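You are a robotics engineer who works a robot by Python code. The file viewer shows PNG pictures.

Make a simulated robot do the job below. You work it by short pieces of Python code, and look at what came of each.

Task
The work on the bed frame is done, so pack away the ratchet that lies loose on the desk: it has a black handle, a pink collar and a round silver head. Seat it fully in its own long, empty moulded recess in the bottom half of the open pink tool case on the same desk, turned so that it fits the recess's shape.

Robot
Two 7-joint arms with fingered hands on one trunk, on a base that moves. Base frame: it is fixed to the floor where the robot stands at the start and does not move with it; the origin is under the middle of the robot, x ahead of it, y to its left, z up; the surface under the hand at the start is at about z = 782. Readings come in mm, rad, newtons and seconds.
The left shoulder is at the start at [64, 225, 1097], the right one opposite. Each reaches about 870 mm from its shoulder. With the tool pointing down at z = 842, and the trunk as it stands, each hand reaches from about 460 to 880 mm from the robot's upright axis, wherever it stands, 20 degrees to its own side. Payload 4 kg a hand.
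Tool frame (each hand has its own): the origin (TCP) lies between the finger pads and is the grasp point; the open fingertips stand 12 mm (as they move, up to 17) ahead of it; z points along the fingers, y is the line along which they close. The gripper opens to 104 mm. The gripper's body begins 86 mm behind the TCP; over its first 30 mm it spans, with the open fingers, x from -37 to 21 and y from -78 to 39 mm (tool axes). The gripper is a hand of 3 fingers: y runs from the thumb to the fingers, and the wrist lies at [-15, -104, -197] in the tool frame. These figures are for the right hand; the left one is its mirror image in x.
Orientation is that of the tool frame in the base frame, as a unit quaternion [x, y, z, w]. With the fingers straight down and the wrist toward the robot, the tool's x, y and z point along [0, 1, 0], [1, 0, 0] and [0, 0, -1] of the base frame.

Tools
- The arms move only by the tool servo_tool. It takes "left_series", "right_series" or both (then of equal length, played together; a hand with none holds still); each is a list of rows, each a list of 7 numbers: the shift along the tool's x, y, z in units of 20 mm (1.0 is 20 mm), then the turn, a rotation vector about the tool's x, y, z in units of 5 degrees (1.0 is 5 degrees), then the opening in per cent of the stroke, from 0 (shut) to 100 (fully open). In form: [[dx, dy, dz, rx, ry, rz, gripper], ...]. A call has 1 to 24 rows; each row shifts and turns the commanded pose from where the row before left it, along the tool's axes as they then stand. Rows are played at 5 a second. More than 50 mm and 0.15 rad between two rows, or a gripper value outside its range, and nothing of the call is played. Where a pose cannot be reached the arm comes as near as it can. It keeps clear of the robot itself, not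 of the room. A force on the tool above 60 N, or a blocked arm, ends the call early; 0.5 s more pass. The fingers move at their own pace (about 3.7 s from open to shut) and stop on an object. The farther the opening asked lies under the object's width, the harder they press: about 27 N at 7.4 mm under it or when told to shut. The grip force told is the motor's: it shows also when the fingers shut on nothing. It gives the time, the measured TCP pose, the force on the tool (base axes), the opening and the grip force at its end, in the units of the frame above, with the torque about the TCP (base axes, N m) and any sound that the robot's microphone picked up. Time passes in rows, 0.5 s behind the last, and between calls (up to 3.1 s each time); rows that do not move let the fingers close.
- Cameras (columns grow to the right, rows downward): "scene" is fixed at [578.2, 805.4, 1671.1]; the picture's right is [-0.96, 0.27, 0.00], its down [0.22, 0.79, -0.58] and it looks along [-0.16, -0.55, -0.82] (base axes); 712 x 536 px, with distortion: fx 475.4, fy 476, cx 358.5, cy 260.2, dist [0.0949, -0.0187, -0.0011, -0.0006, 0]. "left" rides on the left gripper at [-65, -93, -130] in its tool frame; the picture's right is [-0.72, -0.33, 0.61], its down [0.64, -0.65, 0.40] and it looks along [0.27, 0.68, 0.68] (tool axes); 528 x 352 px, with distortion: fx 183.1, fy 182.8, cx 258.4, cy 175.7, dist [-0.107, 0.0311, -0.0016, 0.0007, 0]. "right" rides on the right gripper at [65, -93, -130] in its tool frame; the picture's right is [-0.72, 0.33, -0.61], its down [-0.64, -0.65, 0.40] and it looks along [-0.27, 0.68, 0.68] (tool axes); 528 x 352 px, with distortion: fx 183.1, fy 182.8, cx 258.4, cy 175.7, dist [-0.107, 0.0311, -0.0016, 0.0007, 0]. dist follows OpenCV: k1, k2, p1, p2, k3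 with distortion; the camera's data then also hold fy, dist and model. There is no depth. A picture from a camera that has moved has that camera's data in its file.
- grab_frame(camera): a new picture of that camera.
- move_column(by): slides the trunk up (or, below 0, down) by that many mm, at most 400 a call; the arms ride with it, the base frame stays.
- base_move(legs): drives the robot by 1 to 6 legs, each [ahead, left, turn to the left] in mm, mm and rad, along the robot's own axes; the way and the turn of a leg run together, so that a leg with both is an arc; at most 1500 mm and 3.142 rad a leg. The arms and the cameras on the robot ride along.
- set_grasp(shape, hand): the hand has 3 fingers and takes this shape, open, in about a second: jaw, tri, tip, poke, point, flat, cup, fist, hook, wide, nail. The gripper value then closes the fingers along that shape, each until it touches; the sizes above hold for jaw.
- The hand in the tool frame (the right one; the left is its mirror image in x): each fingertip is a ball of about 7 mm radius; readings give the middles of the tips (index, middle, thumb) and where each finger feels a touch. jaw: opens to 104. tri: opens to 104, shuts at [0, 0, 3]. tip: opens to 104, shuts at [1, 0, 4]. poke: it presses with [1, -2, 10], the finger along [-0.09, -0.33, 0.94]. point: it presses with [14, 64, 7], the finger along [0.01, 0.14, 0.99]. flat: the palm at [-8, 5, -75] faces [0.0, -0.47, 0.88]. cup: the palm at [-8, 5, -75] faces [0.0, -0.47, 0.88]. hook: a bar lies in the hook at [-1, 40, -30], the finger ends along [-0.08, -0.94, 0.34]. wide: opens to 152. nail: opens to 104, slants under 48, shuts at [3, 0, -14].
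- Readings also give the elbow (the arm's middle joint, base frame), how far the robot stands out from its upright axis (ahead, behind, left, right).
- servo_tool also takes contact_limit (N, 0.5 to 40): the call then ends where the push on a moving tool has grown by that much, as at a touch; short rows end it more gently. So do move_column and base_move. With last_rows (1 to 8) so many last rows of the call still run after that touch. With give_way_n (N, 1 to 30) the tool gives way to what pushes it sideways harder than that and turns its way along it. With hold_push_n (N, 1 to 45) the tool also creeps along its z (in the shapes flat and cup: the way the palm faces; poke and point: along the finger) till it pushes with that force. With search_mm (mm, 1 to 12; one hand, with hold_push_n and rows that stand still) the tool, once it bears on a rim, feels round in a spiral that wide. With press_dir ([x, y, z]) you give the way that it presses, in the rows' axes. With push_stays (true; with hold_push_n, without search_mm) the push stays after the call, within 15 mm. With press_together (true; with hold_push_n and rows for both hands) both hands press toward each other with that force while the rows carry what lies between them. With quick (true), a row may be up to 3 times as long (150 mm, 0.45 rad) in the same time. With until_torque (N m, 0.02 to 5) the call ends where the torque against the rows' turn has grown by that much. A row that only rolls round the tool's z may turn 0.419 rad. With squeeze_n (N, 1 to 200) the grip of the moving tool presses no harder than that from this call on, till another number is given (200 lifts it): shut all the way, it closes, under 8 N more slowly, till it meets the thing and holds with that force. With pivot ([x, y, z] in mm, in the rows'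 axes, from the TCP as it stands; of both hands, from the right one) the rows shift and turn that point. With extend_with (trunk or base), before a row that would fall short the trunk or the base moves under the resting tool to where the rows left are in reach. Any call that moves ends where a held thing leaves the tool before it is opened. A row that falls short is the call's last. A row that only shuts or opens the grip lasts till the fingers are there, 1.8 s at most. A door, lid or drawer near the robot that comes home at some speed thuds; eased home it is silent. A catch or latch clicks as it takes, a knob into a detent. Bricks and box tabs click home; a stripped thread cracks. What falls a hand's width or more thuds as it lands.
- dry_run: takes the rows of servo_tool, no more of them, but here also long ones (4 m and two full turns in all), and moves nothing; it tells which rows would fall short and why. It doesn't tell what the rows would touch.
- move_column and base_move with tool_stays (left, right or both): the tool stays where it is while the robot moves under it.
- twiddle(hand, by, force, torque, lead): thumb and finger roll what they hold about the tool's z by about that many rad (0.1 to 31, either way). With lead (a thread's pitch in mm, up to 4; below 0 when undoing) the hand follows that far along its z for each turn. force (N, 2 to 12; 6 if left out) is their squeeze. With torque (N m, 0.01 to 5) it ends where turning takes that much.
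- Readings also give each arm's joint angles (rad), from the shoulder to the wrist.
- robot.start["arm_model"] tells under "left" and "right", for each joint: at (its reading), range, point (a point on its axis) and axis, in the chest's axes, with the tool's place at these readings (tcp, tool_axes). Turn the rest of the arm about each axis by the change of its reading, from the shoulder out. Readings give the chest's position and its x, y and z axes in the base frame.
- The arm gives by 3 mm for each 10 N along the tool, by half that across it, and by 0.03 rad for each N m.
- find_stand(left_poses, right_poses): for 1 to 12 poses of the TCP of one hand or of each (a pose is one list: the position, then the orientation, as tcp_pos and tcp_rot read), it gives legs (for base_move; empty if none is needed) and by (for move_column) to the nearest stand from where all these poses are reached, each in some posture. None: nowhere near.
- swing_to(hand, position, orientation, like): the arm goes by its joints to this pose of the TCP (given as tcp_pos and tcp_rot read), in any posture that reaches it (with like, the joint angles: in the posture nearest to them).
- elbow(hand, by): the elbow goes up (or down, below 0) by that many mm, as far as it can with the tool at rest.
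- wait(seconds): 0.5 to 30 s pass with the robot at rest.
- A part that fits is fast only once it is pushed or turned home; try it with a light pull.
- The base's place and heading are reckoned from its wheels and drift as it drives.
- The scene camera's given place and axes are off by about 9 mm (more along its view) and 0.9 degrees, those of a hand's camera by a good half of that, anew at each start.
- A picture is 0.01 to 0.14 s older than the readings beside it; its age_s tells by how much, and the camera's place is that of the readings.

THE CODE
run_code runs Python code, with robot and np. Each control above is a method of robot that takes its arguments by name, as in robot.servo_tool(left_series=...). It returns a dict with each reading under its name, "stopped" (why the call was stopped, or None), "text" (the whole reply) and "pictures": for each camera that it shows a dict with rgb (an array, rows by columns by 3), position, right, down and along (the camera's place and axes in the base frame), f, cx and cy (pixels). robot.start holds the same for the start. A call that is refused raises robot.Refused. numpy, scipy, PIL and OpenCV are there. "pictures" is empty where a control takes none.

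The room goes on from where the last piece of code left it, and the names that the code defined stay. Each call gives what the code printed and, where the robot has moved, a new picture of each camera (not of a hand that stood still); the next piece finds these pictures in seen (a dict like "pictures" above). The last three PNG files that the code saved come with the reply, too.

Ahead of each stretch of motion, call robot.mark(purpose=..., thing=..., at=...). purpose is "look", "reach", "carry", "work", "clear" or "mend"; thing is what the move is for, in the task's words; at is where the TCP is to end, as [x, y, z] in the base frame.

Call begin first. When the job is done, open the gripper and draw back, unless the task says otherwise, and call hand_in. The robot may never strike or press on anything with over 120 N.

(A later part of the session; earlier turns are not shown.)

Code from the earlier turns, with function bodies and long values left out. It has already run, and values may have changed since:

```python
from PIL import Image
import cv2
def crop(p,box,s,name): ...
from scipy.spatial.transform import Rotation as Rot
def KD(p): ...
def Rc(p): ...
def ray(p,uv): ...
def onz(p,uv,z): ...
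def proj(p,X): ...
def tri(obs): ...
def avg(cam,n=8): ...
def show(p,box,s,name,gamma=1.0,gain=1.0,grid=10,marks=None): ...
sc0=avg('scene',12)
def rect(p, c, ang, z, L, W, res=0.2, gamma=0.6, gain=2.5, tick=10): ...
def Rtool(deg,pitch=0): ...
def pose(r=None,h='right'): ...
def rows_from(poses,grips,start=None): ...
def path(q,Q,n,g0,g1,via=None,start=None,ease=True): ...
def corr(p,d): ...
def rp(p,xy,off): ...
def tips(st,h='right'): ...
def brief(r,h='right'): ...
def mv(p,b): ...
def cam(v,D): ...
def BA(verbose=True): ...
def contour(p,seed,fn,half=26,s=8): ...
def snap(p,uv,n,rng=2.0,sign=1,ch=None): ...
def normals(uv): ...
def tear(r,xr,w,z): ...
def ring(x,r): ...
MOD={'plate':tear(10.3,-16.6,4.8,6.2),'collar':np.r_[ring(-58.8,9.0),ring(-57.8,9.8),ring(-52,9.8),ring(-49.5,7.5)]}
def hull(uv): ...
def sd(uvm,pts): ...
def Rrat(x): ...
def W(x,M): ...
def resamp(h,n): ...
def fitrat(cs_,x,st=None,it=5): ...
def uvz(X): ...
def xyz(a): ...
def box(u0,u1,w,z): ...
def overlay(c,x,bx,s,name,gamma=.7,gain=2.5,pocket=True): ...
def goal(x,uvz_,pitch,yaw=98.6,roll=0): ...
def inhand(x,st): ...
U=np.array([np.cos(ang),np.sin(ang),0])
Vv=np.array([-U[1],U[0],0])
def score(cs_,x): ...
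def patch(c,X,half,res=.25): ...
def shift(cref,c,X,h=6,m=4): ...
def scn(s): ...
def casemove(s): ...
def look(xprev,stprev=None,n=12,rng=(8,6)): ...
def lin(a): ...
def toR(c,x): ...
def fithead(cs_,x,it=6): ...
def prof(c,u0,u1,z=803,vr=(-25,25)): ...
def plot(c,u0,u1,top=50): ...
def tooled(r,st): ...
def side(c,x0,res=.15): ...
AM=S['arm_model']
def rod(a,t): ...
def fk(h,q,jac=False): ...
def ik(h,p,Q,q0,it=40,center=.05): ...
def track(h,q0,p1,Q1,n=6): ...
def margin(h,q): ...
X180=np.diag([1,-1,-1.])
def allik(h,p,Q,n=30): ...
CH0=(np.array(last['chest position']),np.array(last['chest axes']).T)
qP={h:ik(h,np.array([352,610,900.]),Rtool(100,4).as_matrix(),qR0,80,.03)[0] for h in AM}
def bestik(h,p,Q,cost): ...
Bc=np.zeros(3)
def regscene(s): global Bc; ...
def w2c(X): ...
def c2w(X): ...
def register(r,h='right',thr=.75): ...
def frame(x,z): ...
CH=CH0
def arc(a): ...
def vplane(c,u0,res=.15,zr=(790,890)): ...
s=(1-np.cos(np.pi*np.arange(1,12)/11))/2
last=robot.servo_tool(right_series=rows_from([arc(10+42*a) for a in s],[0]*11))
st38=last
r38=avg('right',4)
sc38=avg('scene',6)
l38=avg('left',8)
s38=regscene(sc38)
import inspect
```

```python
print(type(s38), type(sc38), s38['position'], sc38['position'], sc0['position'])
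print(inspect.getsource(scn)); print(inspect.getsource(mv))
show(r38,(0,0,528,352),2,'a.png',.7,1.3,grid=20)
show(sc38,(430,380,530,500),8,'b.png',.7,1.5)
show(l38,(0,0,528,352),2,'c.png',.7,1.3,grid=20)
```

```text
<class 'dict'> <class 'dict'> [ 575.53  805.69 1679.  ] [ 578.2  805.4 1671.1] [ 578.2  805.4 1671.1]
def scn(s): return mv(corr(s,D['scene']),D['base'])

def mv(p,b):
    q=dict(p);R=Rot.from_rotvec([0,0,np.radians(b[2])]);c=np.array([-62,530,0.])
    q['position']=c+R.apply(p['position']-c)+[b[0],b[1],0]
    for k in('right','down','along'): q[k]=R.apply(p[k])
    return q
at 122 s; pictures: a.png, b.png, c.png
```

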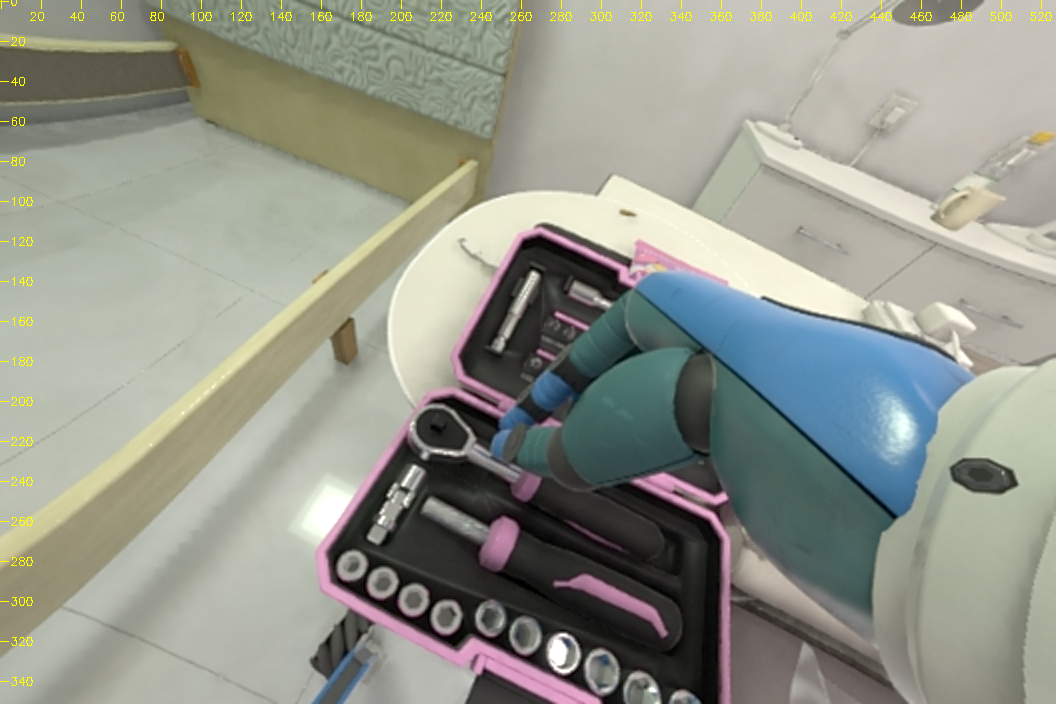

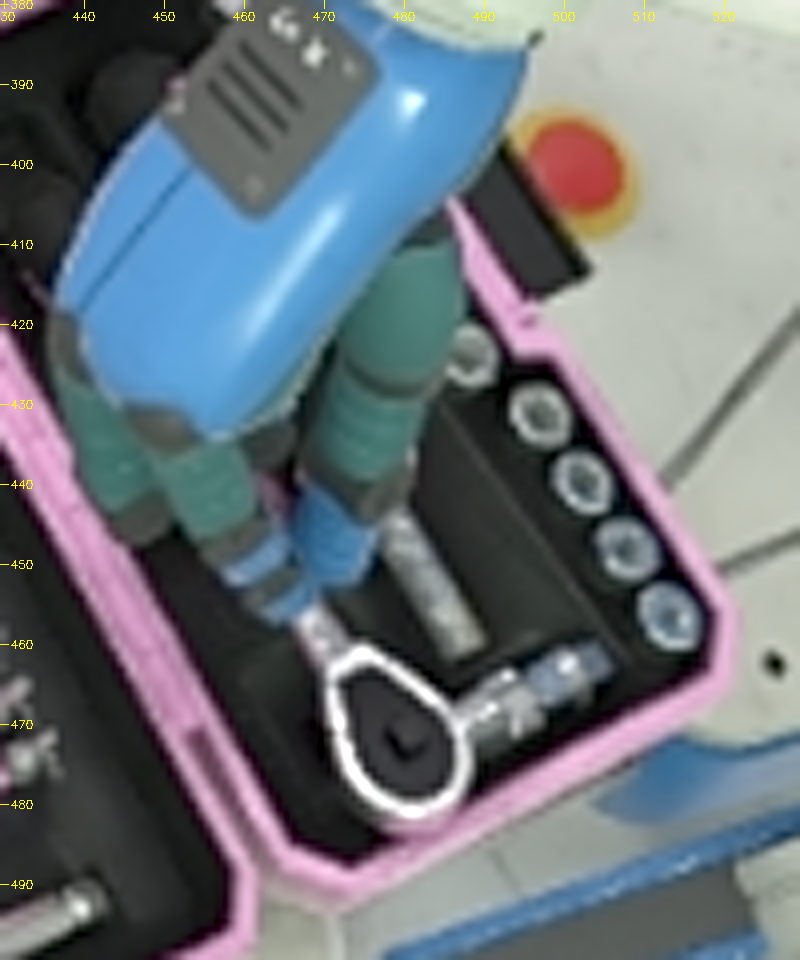

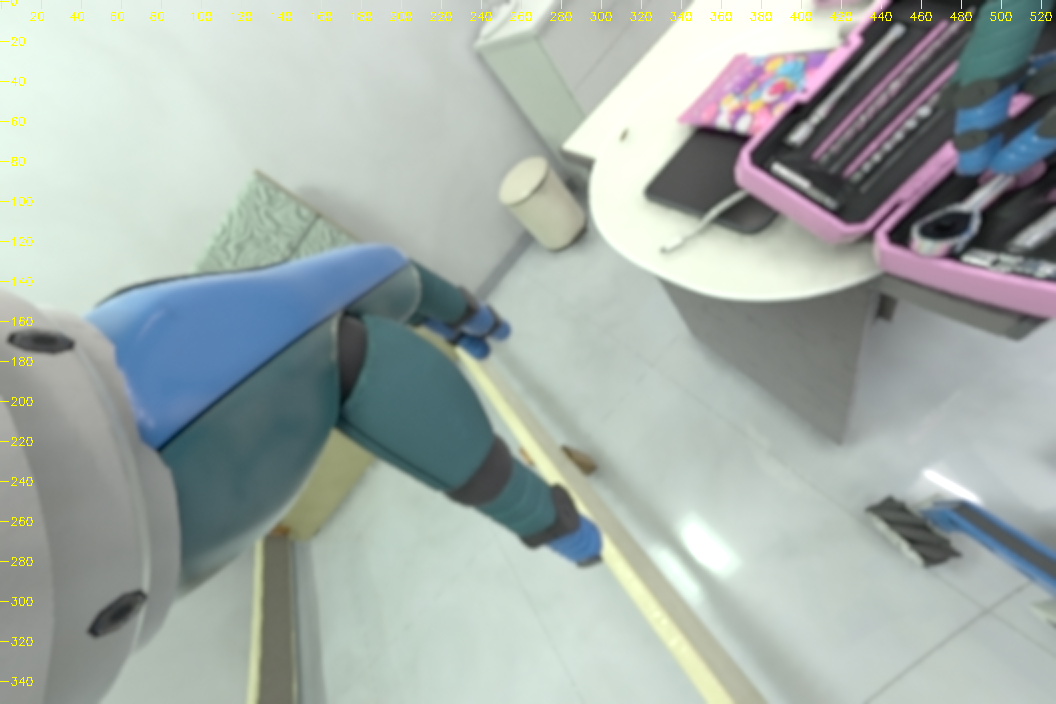

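```python
X,e=tri([(c38,(220,215)),(s38,(479.5,471))]); print(uvz(X),e)
X2,e=tri([(c38,(218,213.5)),(s38,(480,472.5))]); print(uvz(X2),e)
show(r38,(190,185,350,300),7,'a.png',.6,2.0,grid=10)
try:
    cl38=register(l38,'left',.6)
except Exception as ex: print(ex)
show(l38,(440,40,528,150),9,'c.png',.7,1.3,grid=10)
```

```text
[  8.3    6.19 826.38] [np.float64(0.2), np.float64(0.2)]
[ 10.66   5.7  826.38] [np.float64(0.0), np.float64(0.0)]
reg 2 [-0.2   0.1  -0.27 -0.03 -0.05 -0.14] 0.32
at 122 s; pictures: a.png, c.png
```

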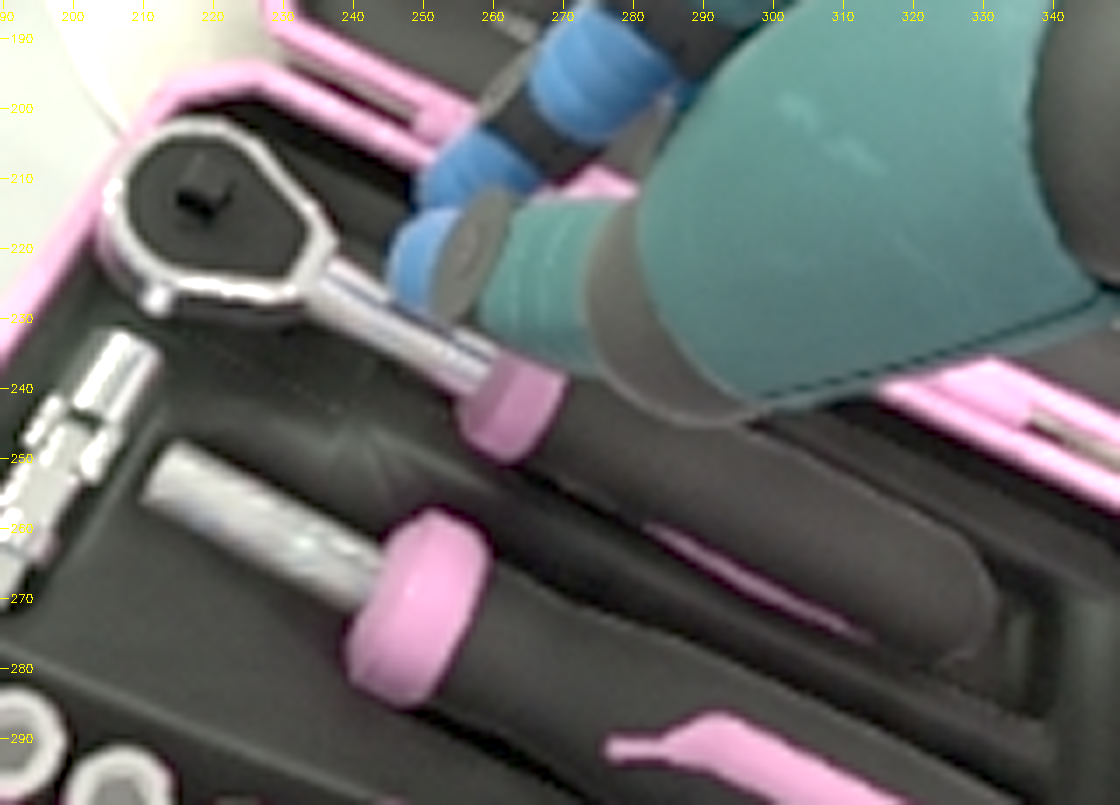

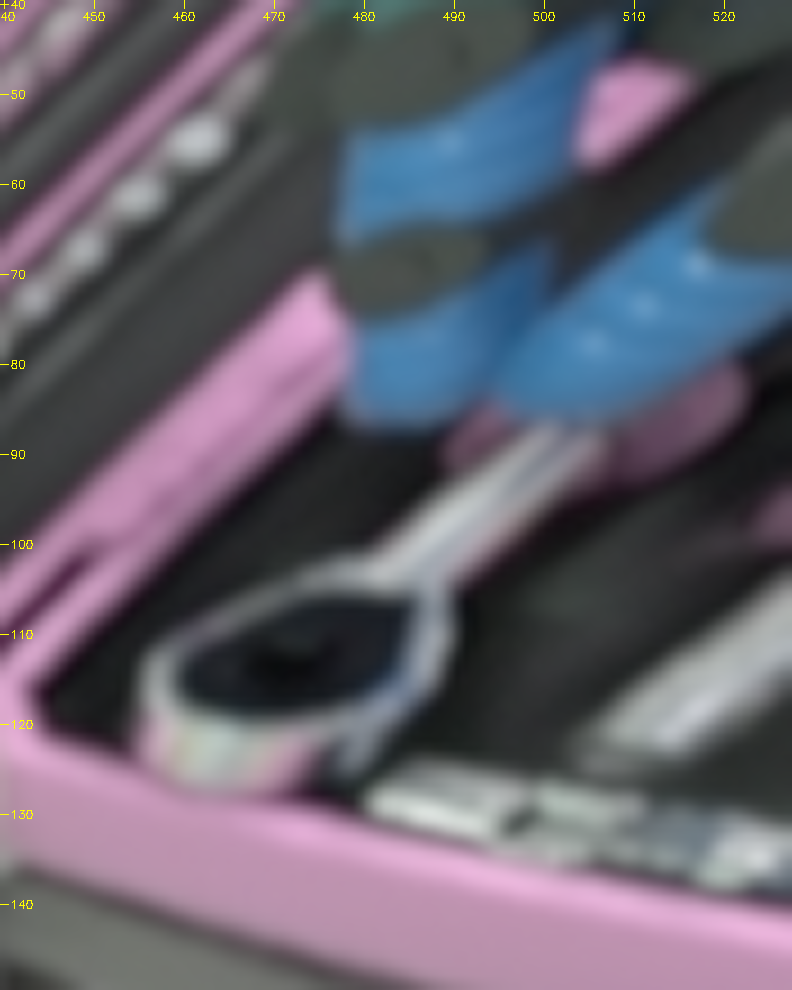

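```python
x0=np.r_[xyz([11,6,820]),98.8+2,-6.5,0]
x38=fitrat([c38,s38],x0); print(uvz(x38[:3]),x38[3:])
print(uvz(W(x38,[[-60,0,0],[-70,0,0],[-88,0,0],[-130,0,0]])))
overlay(c38,x38,np.array([190,185,350,300]),7,'a.png')
overlay(s38,x38,np.array([440,420,520,500]),10,'b.png',gain=1.5)
overlay(cl38,x38,np.array([440,40,528,150]),9,'c.png',gain=1.3)
for z in (803,806,809,812,815,818):
    X=onz(c38,(212,227.5),z); print(z,uvz(X),Rrat(x38).inv().apply(X-x38[:3]), proj(cl38,X), proj(s38,X))
print(MOD['plate'].min(0),MOD['plate'].max(0))
```

```text
fit [332.31 696.07 820.25 101.01  -8.27  -4.53] rms 0.23 [50, 24, 50, 14] [-0.06  0.2   0.04  0.64]
[ 11.97   4.99 820.25] [101.01  -8.27  -4.53]
[[ -47.36    2.69  811.62]
 [ -57.25    2.31  810.18]
 [ -75.05    1.62  807.59]
 [-116.58    0.02  801.54]]
803 [ 12.27  12.67 803.  ] [ -1.89   8.99 -16.5 ] [[472.86 127.  ]] [[481.17 474.66]]
806 [ 11.75  13.76 806.  ] [ -1.93   9.87 -13.38] [[474.87 125.65]] [[481.91 473.66]]
809 [ 11.24  14.86 809.  ] [ -1.97  10.74 -10.27] [[476.96 124.26]] [[482.65 472.65]]
812 [ 10.72  15.95 812.  ] [-2.01 11.61 -7.15] [[479.13 122.82]] [[483.4  471.64]]
815 [ 10.2   17.05 815.  ] [-2.05 12.48 -4.03] [[481.38 121.34]] [[484.15 470.63]]
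818 [  9.69  18.15 818.  ] [-2.08 13.35 -0.92] [[483.71 119.81]] [[484.9  469.61]]
[-16.6 -10.3   6.2] [10.3 10.3  6.2]
at 122 s; pictures: a.png, b.png, c.png
```

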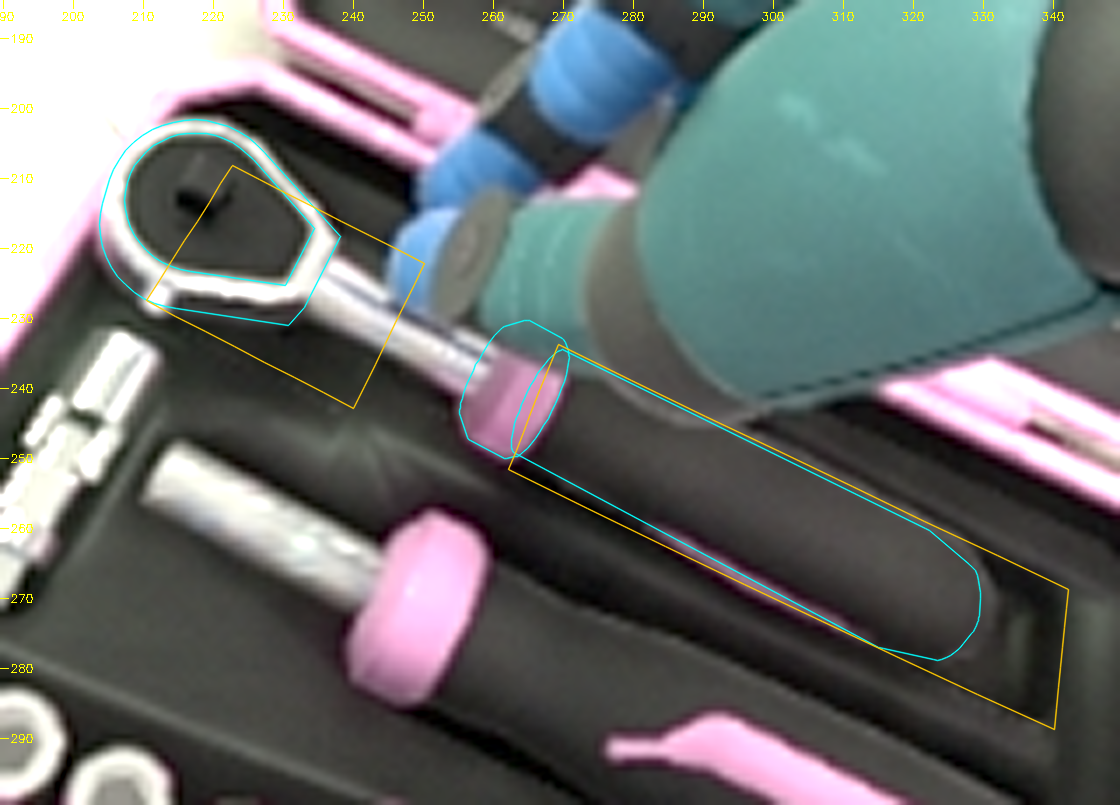

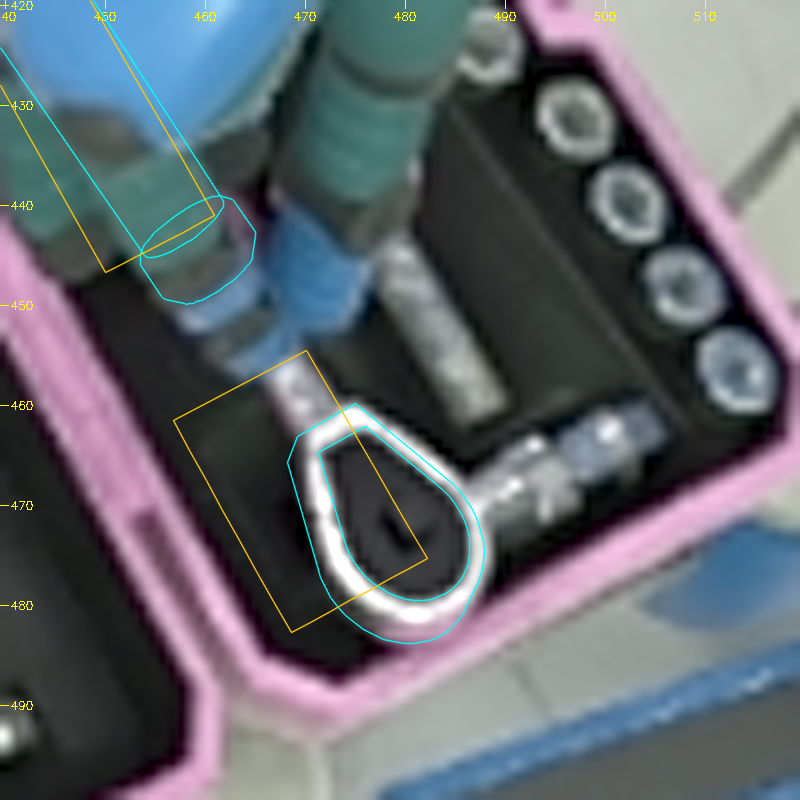

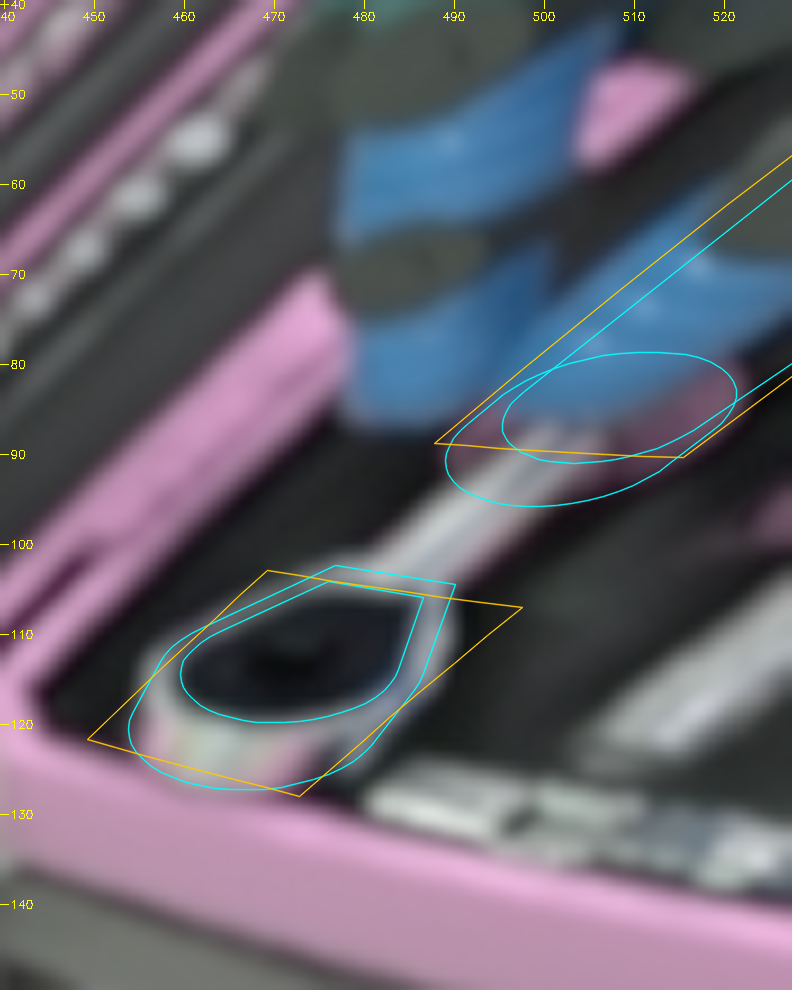

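```python
xg=x38.copy(); xg[4]=-7.3
def tokin(c,X):
    p=np.array(X,float).copy()
    for i in range(4): p=p-(c['fix'](p)-X)
    return p
G=W(xg,[-30.5,0,0]); Gk=tokin(c38,G); print(G,Gk,c2w(G),uvz(G))
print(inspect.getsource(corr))
print(AM['left']['rg'],AM['right']['rg'])
print(CH0,CH)
# head-up handover search
import itertools,time
res=[]
t0=time.time()
qR0=np.array(last['right_joint angles'])
for dz in (150,):
  CH=(CH0[0]+[0,0,dz],CH0[1])
  for cx,cy,cz in itertools.product((400,450,500),(480,540,600),(990,1040)):
    for yaw in (115,130,145,160,175):
      for up in (70,90):
        RR=Rtool(yaw,-up);RL=RR*X180;pR=np.array([cx,cy,cz],float);pL=pR+RR.apply([-45,0,4])
        qr,e=ik('right',pR,RR.as_matrix(),qR0,40,.03)
        if e>5e-3: continue
        b=None
        for s in ([1.25,0.95,-1.96,1.74,-2.33,-0.86,1.92],[1.11,0.96,-1.88,2.05,-1.37,-0.8,0.93],qP['left']):
            ql,e=ik('left',pL,RL.as_matrix(),s,30,.03)
            if e<5e-3 and (b is None or margin('left',ql)>margin('left',b)): b=ql
        if b is None: continue
        res.append((min(margin('left',b),margin('right',qr)),dz,cx,cy,cz,yaw,up,qr,b,fk('right',qr)[2][3],fk('left',b)[2][3]))
print(time.time()-t0,len(res))
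for r in sorted(res,key=lambda t:-t[0])[:30]: print(round(r[0],2),*r[1:])
```

```text
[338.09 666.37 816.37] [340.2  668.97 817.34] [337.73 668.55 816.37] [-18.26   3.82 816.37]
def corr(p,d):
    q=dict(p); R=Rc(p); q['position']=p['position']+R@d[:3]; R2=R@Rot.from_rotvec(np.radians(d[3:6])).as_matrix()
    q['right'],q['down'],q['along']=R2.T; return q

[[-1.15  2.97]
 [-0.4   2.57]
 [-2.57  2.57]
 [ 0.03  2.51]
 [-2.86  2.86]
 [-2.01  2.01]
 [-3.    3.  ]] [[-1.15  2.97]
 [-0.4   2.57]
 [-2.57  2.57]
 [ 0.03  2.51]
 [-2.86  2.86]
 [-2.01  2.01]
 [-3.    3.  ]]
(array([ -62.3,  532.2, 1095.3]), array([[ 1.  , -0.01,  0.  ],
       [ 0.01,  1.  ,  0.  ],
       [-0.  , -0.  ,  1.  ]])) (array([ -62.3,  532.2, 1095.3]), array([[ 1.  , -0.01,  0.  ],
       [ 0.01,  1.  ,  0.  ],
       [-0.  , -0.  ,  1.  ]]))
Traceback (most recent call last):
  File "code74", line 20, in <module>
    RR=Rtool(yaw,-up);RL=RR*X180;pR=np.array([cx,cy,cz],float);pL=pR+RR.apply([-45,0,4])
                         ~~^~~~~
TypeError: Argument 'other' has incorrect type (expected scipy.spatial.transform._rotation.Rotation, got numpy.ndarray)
at 122 s; pictures: none, as the robot has not moved
```

```python
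T=tips(st38)
Ta=np.array([c38['fix'](t) for t in T]);Tb=np.array([w2c(t) for t in T])
print(uvz(Ta),uvz(Tb))
def balls(c,sets,bx,s,name,gamma=.7,gain=1.5,r=7):
    show(c,bx,s,name,gamma=gamma,gain=gain);a=np.array(Image.open(name))
    for Ts,col in sets:
        for t in Ts:
            d=t-c['position'];d/=np.linalg.norm(d);e1=np.cross(d,[0,0,1.]);e1/=np.linalg.norm(e1);e2=np.cross(d,e1);an=np.linspace(0,2*np.pi,40)
            uv=proj(c,t+r*(np.cos(an)[:,None]*e1+np.sin(an)[:,None]*e2))
            cv2.polylines(a,[np.round((uv-np.array(bx[:2])+.5)*s).astype(np.int32)],True,col,1,cv2.LINE_AA)
    Image.fromarray(a).save(name)
S=[(Ta[[0,2]],(0,255,255)),(Tb[[0,2]],(255,80,0))]
balls(c38,S,(230,190,280,245),16,'a.png');balls(s38,S,(445,425,490,470),18,'b.png');balls(cl38,S,(465,50,528,110),14,'c.png',gain=1.1)
RX=Rot.from_euler('X',180,degrees=True)
res=[]
for dz in (150,):
  CH=(CH0[0]+[0,0,dz],CH0[1])
  for cx,cy,cz in itertools.product((400,450,500),(480,540,600),(990,1040)):
    for yaw in (115,130,145,160,175):
      for up in (70,90):
        RR=Rtool(yaw,-up);RL=RR*RX;pR=np.array([cx,cy,cz],float);pL=pR+RR.apply([-45,0,4])
        qr,e=ik('right',pR,RR.as_matrix(),qR0,40,.03)
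        if e>5e-3: continue
        b=None
        for s in ([1.25,0.95,-1.96,1.74,-2.33,-0.86,1.92],[1.11,0.96,-1.88,2.05,-1.37,-0.8,0.93],qP['left']):
            ql,e=ik('left',pL,RL.as_matrix(),s,30,.03)
            if e<5e-3 and (b is None or margin('left',ql)>margin('left',b)): b=ql
        if b is None: continue
        res.append((min(margin('left',b),margin('right',qr)),dz,cx,cy,cz,yaw,up,qr,b,fk('right',qr)[2][3].round(),fk('left',b)[2][3].round()))
print(len(res))
for r in sorted(res,key=lambda t:-t[0])[:40]: print(round(r[0],2),*r[1:])
```

```text
[[-23.62  -3.12 842.29]
 [-54.5    3.21 885.77]
 [-25.55   9.73 842.22]] [[-23.65  -5.46 843.29]
 [-54.65   1.08 886.65]
 [-25.62   7.38 843.13]]
144
0.57 150 400 540 1040 130 70 [ 0.71  0.89 -0.87  1.77  2.28 -0.75  0.08] [ 1.17  0.88 -1.99  1.71 -2.25 -1.14  1.56] [ 218.   97. 1109.] [ 278.  934. 1188.]
0.55 150 450 540 1040 130 70 [ 0.79  0.8  -0.86  1.56  2.31 -0.86  0.02] [ 1.19  0.81 -1.97  1.53 -2.26 -1.19  1.69] [ 243.  124. 1109.] [ 290.  915. 1185.]
0.55 150 500 600 1040 130 70 [ 0.93  0.59 -0.89  1.28  2.28 -0.89  0.01] [ 1.19  0.82 -1.97  1.3  -2.32 -1.36  1.87] [ 286.  193. 1110.] [ 288.  918. 1186.]
0.54 150 400 600 990 145 70 [ 0.84  0.6  -0.98  1.4   2.32 -1.   -0.14] [ 0.86  0.98 -1.79  1.71 -2.26 -1.08  1.41] [ 267.  184. 1085.] [ 217.  977. 1135.]
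0.54 150 500 600 990 130 70 [ 0.87  0.52 -0.88  1.17  2.27 -0.93 -0.1 ] [ 1.1   0.71 -1.99  1.11 -2.32 -1.44  1.87] [ 278.  209. 1085.] [ 288.  895. 1145.]
0.54 150 450 600 1040 130 70 [ 0.85  0.69 -0.92  1.53  2.23 -0.77  0.1 ] [ 1.18  0.92 -2.    1.52 -2.33 -1.29  1.74] [ 265.  160. 1103.] [ 273.  943. 1196.]
0.53 150 500 540 990 130 70 [ 0.82  0.63 -0.85  1.21  2.33 -1.   -0.15] [ 1.12  0.61 -1.97  1.13 -2.28 -1.34  1.83] [ 264.  173. 1090.] [ 299.  867. 1139.]
0.53 150 400 600 1040 130 70 [ 0.79  0.77 -0.95  1.75  2.17 -0.66  0.19] [ 1.16  0.99 -2.03  1.7  -2.34 -1.24  1.62] [ 246.  133. 1102.] [ 258.  963. 1201.]
0.52 150 400 600 1040 145 70 [ 0.9   0.66 -0.97  1.5   2.34 -0.98 -0.03] [ 0.93  1.08 -1.78  1.87 -2.22 -1.01  1.41] [ 276.  171. 1110.] [ 214.  995. 1168.]
0.51 150 500 540 1040 130 70 [ 0.88  0.7  -0.86  1.31  2.35 -0.97 -0.05] [ 1.2   0.73 -1.95  1.31 -2.26 -1.26  1.82] [ 270.  157. 1114.] [ 301.  890. 1178.]
0.5 150 450 600 990 145 70 [ 0.93  0.5  -0.96  1.14  2.36 -1.13 -0.22] [ 1.03  0.88 -1.95  1.55 -2.13 -1.2   1.46] [ 289.  219. 1096.] [ 257.  945. 1153.]
0.49 150 450 600 1040 145 70 [ 0.97  0.56 -0.95  1.24  2.37 -1.11 -0.11] [ 0.98  1.02 -1.76  1.71 -2.22 -1.03  1.52] [ 295.  205. 1116.] [ 234.  977. 1168.]
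0.48 150 400 480 1040 130 70 [ 0.63  1.   -0.79  1.76  2.38 -0.86 -0.02] [ 1.18  0.75 -1.95  1.69 -2.16 -1.05  1.49] [ 190.   69. 1118.] [ 296.  898. 1173.]
0.48 150 400 540 1040 130 90 [ 1.45  0.87 -2.08  1.63  0.84  0.98  2.05] [ 1.25  1.06 -1.96  1.94 -2.3  -0.78  1.83] [ 307.  153. 1261.] [ 257.  971. 1235.]
0.48 150 400 540 990 145 70 [ 0.79  0.72 -0.95  1.44  2.38 -1.08 -0.19] [ 0.85  0.86 -1.73  1.71 -2.2  -0.96  1.33] [ 249.  146. 1093.] [ 230.  950. 1111.]
0.48 150 400 480 1040 115 70 [ 1.49  1.23 -2.03  1.99  0.86  0.51  1.82] [ 1.25  0.67 -2.    1.49 -2.38 -1.24  1.79] [ 239.   73. 1306.] [ 312.  871. 1183.]
0.48 150 400 540 990 130 90 [ 1.34  0.79 -2.08  1.51  0.83  1.03  2.02] [ 1.16  0.97 -1.97  1.81 -2.33 -0.83  1.79] [ 312.  166. 1222.] [ 263.  957. 1200.]
0.48 150 500 480 990 130 70 [ 0.79  0.72 -0.82  1.2   2.38 -1.1  -0.21] [ 1.13  0.5  -1.95  1.1  -2.23 -1.26  1.8 ] [ 250.  144. 1096.] [ 307.  832. 1131.]
0.48 150 500 600 990 145 70 [ 1.04  0.35 -0.94  0.75  2.38 -1.3  -0.33] [ 1.05  0.8  -1.93  1.36 -2.13 -1.22  1.6 ] [ 311.  274. 1115.] [ 271.  923. 1148.]
0.47 150 500 600 1040 145 70 [ 1.07  0.43 -0.92  0.91  2.39 -1.26 -0.21] [ 1.13  0.91 -1.91  1.53 -2.11 -1.15  1.59] [ 316.  252. 1131.] [ 269.  944. 1184.]
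0.47 150 450 480 1040 130 70 [ 0.73  0.9  -0.81  1.55  2.4  -0.96 -0.06] [ 1.2   0.69 -1.93  1.51 -2.18 -1.11  1.64] [ 222.   95. 1117.] [ 305.  880. 1173.]
0.47 150 450 480 990 115 70 [ 1.44  1.05 -2.07  1.7   0.87  0.64  1.84] [ 1.17  0.48 -2.01  1.08 -2.4  -1.42  1.91] [ 277.  109. 1276.] [ 311.  825. 1137.]
0.46 150 400 480 990 115 70 [ 1.32  1.17 -1.95  1.89  0.82  0.52  1.77] [ 1.16  0.57 -2.03  1.32 -2.4  -1.32  1.78] [ 247.   76. 1264.] [ 307.  851. 1146.]
0.46 150 400 600 990 160 70 [ 0.98  0.46 -1.04  1.11  2.4  -1.32 -0.3 ] [ 0.69  0.98 -1.64  1.83 -2.03 -0.97  1.08] [ 299.  237. 1104.] [ 185.  986. 1105.]
0.46 150 450 540 990 145 70 [ 0.88  0.62 -0.94  1.18  2.41 -1.2  -0.26] [ 0.91  0.8  -1.73  1.55 -2.2  -1.    1.46] [ 276.  181. 1100.] [ 249.  931. 1115.]
0.45 150 450 540 1040 130 90 [ 1.47  0.77 -2.11  1.41  0.85  1.09  2.16] [ 1.3   0.99 -1.96  1.77 -2.33 -0.85  1.96] [ 322.  182. 1256.] [ 275.  950. 1237.]
0.45 150 450 600 1040 130 90 [ 1.47  0.66 -2.07  1.38  0.91  1.    2.14] [ 1.31  1.09 -2.03  1.74 -2.41 -0.98  2.02] [ 334.  216. 1247.] [ 255.  974. 1252.]
0.45 150 500 600 1040 130 90 [ 1.46  0.55 -2.09  1.11  0.89  1.12  2.29] [ 1.33  1.   -2.02  1.55 -2.41 -1.05  2.12] [ 341.  247. 1232.] [ 275.  951. 1245.]
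0.45 150 400 600 1040 130 90 [ 1.44  0.75 -2.02  1.61  0.92  0.89  2.02] [ 1.28  1.18 -2.04  1.91 -2.41 -0.91  1.91] [ 324.  187. 1249.] [ 234.  994. 1255.]
0.45 150 450 540 990 130 90 [ 1.36  0.68 -2.12  1.27  0.84  1.14  2.13] [ 1.21  0.9  -1.97  1.63 -2.34 -0.91  1.92] [ 324.  197. 1216.] [ 280.  936. 1201.]
0.45 150 450 600 990 160 70 [ 1.09  0.31 -1.02  0.72  2.41 -1.5  -0.41] [ 0.76  0.93 -1.63  1.7  -2.03 -0.97  1.2 ] [ 316.  293. 1122.] [ 206.  971. 1108.]
0.45 150 400 540 1040 145 70 [ 0.85  0.79 -0.94  1.54  2.41 -1.06 -0.1 ] [ 1.07  0.92 -1.92  1.87 -1.99 -1.02  1.22] [ 256.  133. 1118.] [ 260.  950. 1170.]
0.45 150 450 600 990 130 90 [ 1.37  0.57 -2.08  1.24  0.89  1.05  2.12] [ 1.21  1.   -2.03  1.61 -2.41 -1.03  1.97] [ 334.  231. 1208.] [ 263.  960. 1215.]
0.45 150 400 600 1040 160 70 [ 1.02  0.51 -1.    1.22  2.41 -1.3  -0.19] [ 0.98  1.04 -1.91  1.99 -1.81 -1.08  0.97] [ 304.  224. 1122.] [ 226.  985. 1168.]
0.45 150 400 600 990 130 90 [ 1.34  0.67 -2.03  1.48  0.89  0.93  1.99] [ 1.18  1.08 -2.04  1.78 -2.42 -0.96  1.86] [ 325.  200. 1211.] [ 245.  981. 1218.]
0.45 150 500 600 990 130 90 [ 1.36  0.45 -2.12  0.94  0.89  1.18  2.28] [ 1.23  0.91 -2.02  1.41 -2.41 -1.1   2.09] [ 337.  267. 1190.] [ 281.  936. 1208.]
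0.45 150 500 480 1040 115 90 [ 1.35  0.94 -1.98  1.44  0.88  0.96  2.14] [ 1.45  0.63 -2.12  1.28 -2.38 -1.19  2.23] [ 291.  128. 1243.] [ 331.  844. 1239.]
0.44 150 500 540 1040 115 70 [ 1.61  0.89 -2.12  1.59  0.99  0.63  1.95] [ 1.23  0.59 -1.99  1.02 -2.42 -1.53  2.06] [ 309.  163. 1309.] [ 315.  851. 1168.]
0.44 150 500 480 1040 130 70 [ 0.84  0.8  -0.83  1.3   2.42 -1.07 -0.11] [ 1.22  0.61 -1.92  1.29 -2.21 -1.18  1.78] [ 254.  128. 1121.] [ 314.  856. 1169.]
0.44 150 500 540 1040 130 90 [ 1.45  0.66 -2.12  1.14  0.85  1.2   2.3 ] [ 1.33  0.9  -1.97  1.57 -2.35 -0.93  2.08] [ 333.  213. 1239.] [ 292.  927. 1235.]
at 122 s; pictures: a.png, b.png, c.png
```

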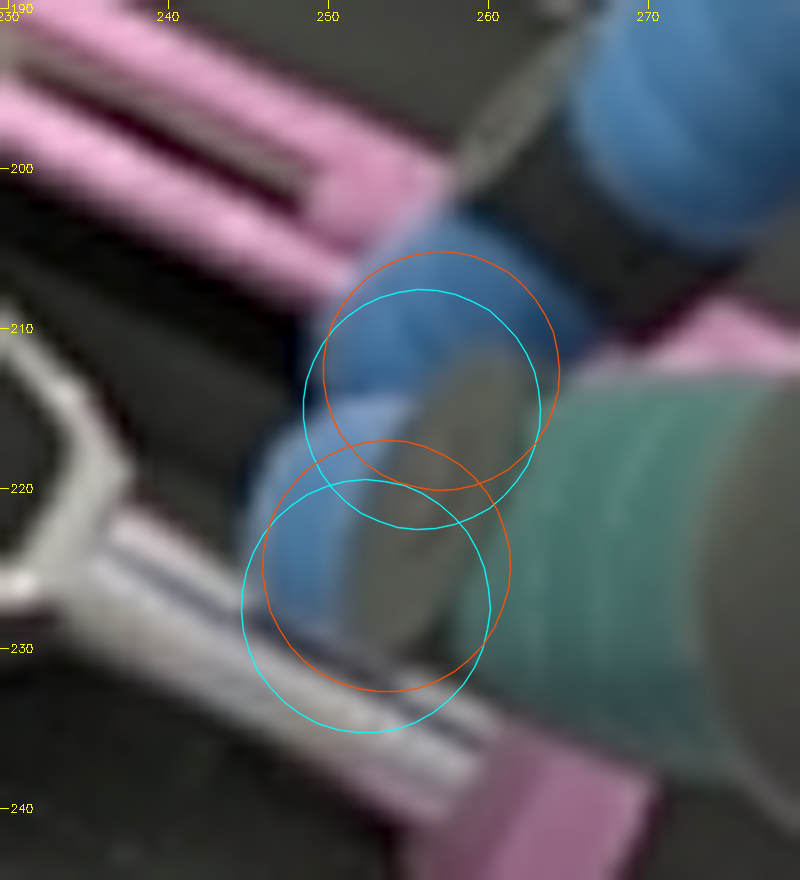

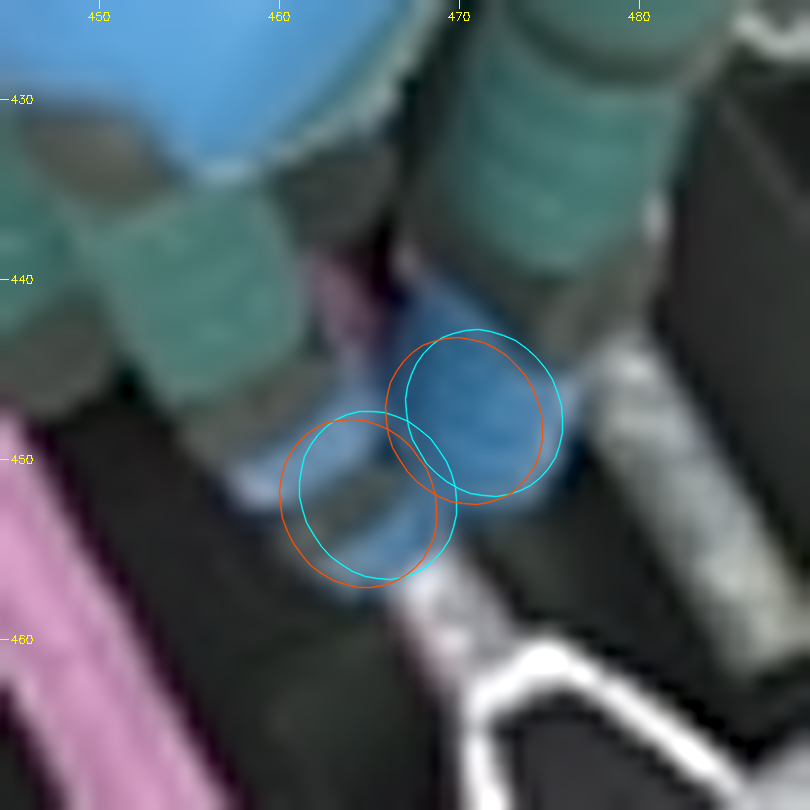

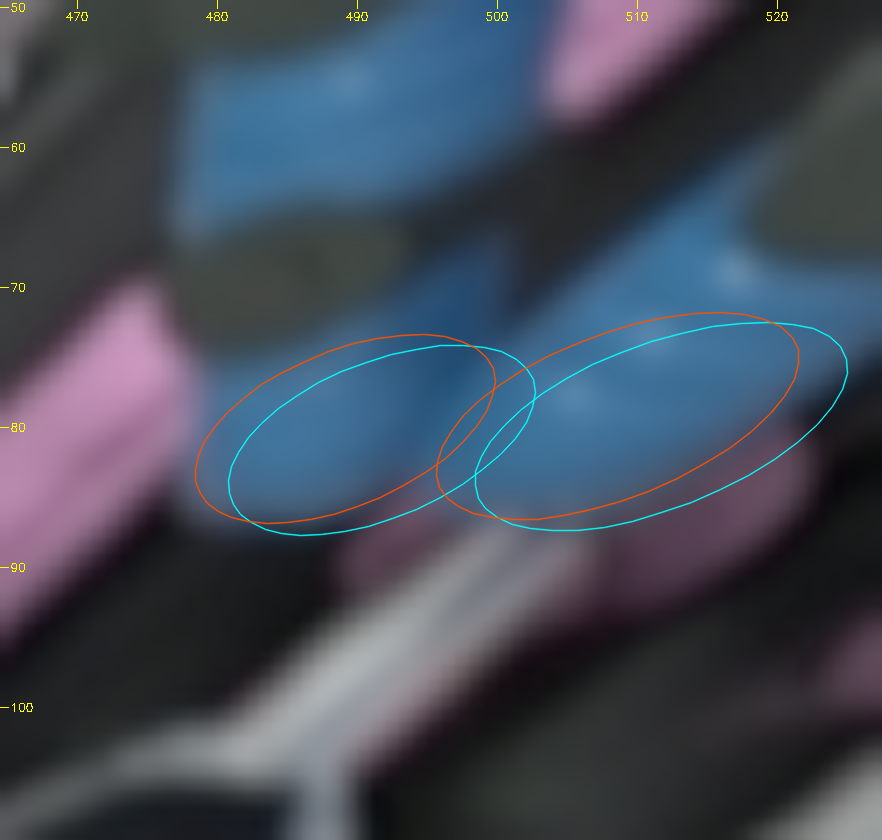

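```python
CH=CH0
yawg=xg[3]-Bc[2]
Qg=Rtool(yawg,-13)*Rot.from_euler('X',-4,degrees=True)
tl=np.array([[6,11.3,4.2],[-10.5,11.3,4.2],[0,-12,3.2]])
Gw=c2w(G-0.7*U+0.8*Vv)
pg=Gw-Qg.apply([0,-.35,3.7])+[0,0,-2.0]
print(uvz(np.array([w2c(t) for t in pg+Qg.apply(tl)])))
robot.mark(purpose='mend',thing='ratchet',at=list(map(float,pg)))
last=robot.set_grasp(shape='jaw',hand='right'); brief(last)
ph=pg+Qg.apply([0,0,-23]); print(ph)
last=robot.servo_tool(right_series=path(ph,Qg,14,15,15),squeeze_n=16); brief(last)
st39=last; r39=avg('right');sc39=avg('scene');l39=avg('left')
s39=regscene(sc39);c39=register(r39);cl39=register(l39,'left',.6)
T=np.array([w2c(t) for t in tips(st39)]);print(uvz(T))
S=[(T,(255,80,0))]
balls(c39,S,(200,180,300,270),9,'a.png');balls(s39,S,(440,425,500,490),13,'b.png');balls(cl39,S,(445,50,528,135),10,'c.png',gain=1.1)
```

```text
[[-12.73  -6.81 816.03]
 [-28.8   -7.43 812.32]
 [-19.34  16.27 814.07]]
stopped: None
clock: 123.1
right_tcp_pos: [343.6, 662.0, 845.5]
right_tcp_rot: [0.619, 0.756, 0.125, -0.171]
right_contact_force: [0.3, 0.0, -0.4]
right_torque: [-0.02, 0.04, 0.01]
right_finger_gap: 97.8
right_gripper_force: 0.1
right_shape: jaw
right_fingertips: [[5.0, 54.3, 4.2], [-10.6, 55.5, 5.1], [0.0, -54.8, 3.2]]
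right_joint angles: [1.162, 0.543, -1.299, 2.199, 0.571, -1.335, 1.848]
right_elbow: [322.6, 230.9, 1009.3]
robot x, y, heading: [-62.1, 529.8, 0.007]
stands out: [488.0, 318.0, 601.0, 362.0]
[336.78 661.55 840.35]
stopped: None
clock: 126.4
right_tcp_pos: [337.4, 662.1, 840.3]
right_tcp_rot: [0.63, 0.767, 0.098, -0.065]
right_contact_force: [-0.3, -0.9, -0.5]
right_torque: [0.01, -0.02, -0.01]
right_finger_gap: 16.1
right_gripper_force: 0.1
right_shape: jaw
right_fingertips: [[5.7, 14.4, 3.8], [-11.4, 14.2, 3.8], [-0.2, -15.1, 3.0]]
right_joint angles: [1.25, 0.421, -1.375, 2.183, 0.518, -1.567, 1.859]
right_elbow: [337.0, 276.5, 1021.7]
right joints allow a turn about the tool's z of: [1.222, -2.793]
robot x, y, heading: [-62.1, 529.8, 0.007]
stands out: [472.0, 318.0, 601.0, 323.0]
scene reg 9 case origin [2.33 0.25] yaw 99.41
reg 11 [-0.4   1.06  0.99 -0.35  0.32  0.35] 0.29
reg 2 [-0.4   0.2   0.03 -0.07 -0.19 -0.1 ] 0.25
[[-17.9   -9.21 838.87]
 [-34.56  -9.66 835.03]
 [-24.52  20.04 836.3 ]]
at 126 s; pictures: scene, right, a.png, b.png, c.png
```

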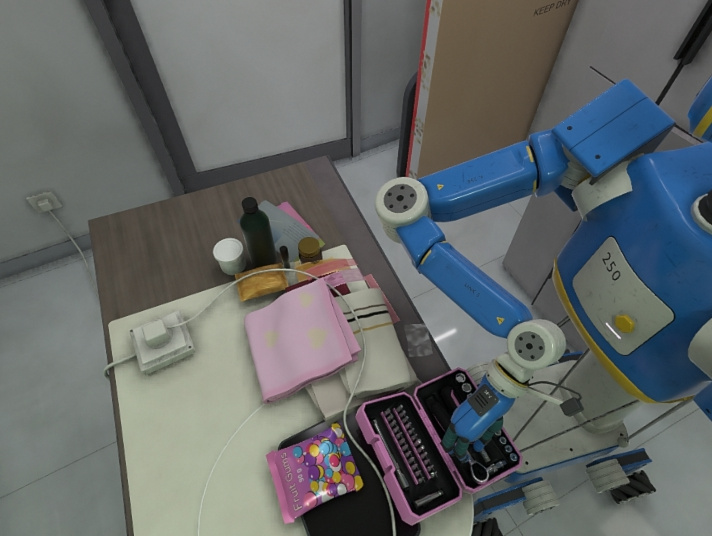

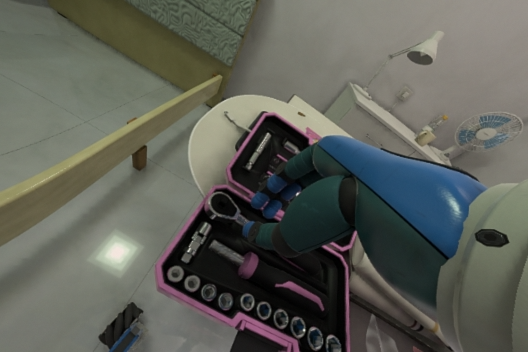

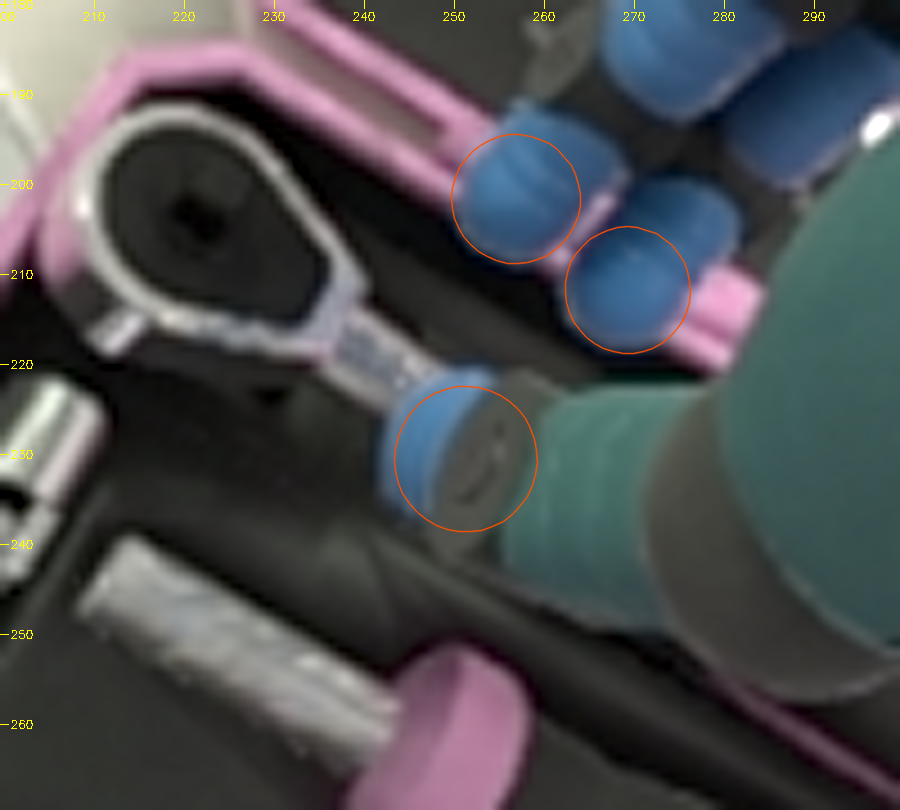

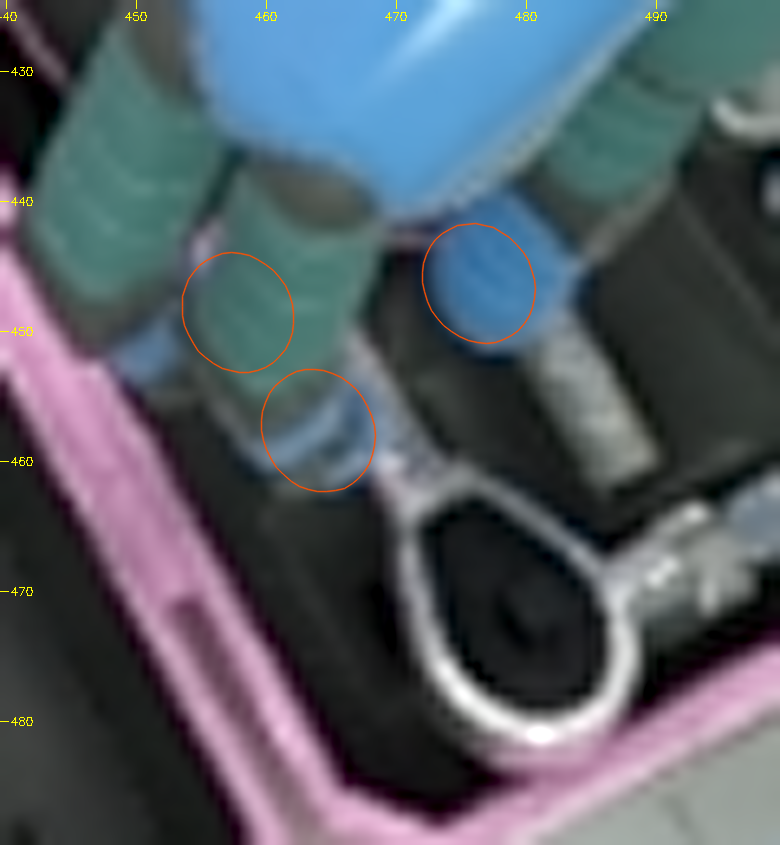

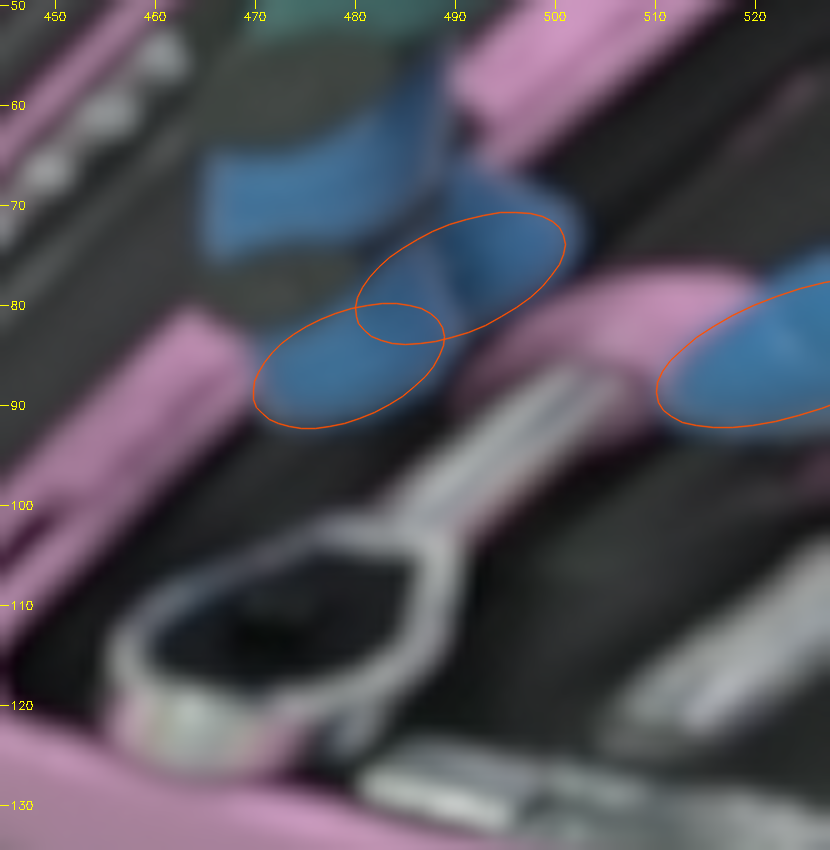

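```python
last=robot.servo_tool(right_series=path(pg,Qg,6,15,15),contact_limit=3); brief(last)
st40=last; r40=avg('right');sc40=avg('scene');l40=avg('left')
s40=regscene(sc40);c40=register(r40);cl40=register(l40,'left',.6)
T=np.array([w2c(t) for t in tips(st40)]);print(uvz(T)); print(Rrat(xg).inv().apply(T-xg[:3]))
S=[(T,(255,80,0))]
balls(c40,S,(200,170,300,260),9,'a.png');balls(s40,S,(440,425,500,490),13,'b.png');balls(cl40,S,(445,50,528,135),10,'c.png',gain=1.1)
```

```text
stopped: None
clock: 128.2
right_tcp_pos: [337.3, 666.3, 820.2]
right_tcp_rot: [0.63, 0.767, 0.099, -0.065]
right_contact_force: [0.0, -0.1, 0.1]
right_torque: [-0.03, -0.02, 0.01]
right_finger_gap: 16.1
right_gripper_force: 0.0
right_shape: jaw
right_fingertips: [[5.7, 14.4, 3.8], [-11.4, 14.2, 3.8], [-0.2, -15.1, 3.0]]
right_joint angles: [1.232, 0.405, -1.422, 2.152, 0.471, -1.534, 1.874]
right_elbow: [335.1, 279.4, 1011.7]
right joints allow a turn about the tool's z of: [1.396, -3.142]
robot x, y, heading: [-62.1, 529.8, 0.007]
stands out: [470.0, 318.0, 601.0, 321.0]
scene reg 8 case origin [2.28 0.2 ] yaw 99.4
reg 10 [-0.08  1.01  0.51 -0.17  0.09  0.53] 0.25
reg 2 [-0.41  0.28 -0.03 -0.08 -0.18 -0.1 ] 0.41
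[[-13.69  -9.76 818.8 ]
 [-30.34 -10.22 814.94]
 [-20.3   19.49 816.18]]
[[-26.18 -13.85   0.8 ]
 [-43.2  -13.53  -0.89]
 [-31.95  15.69   1.23]]
at 128 s; pictures: scene, right, a.png, b.png, c.png
```

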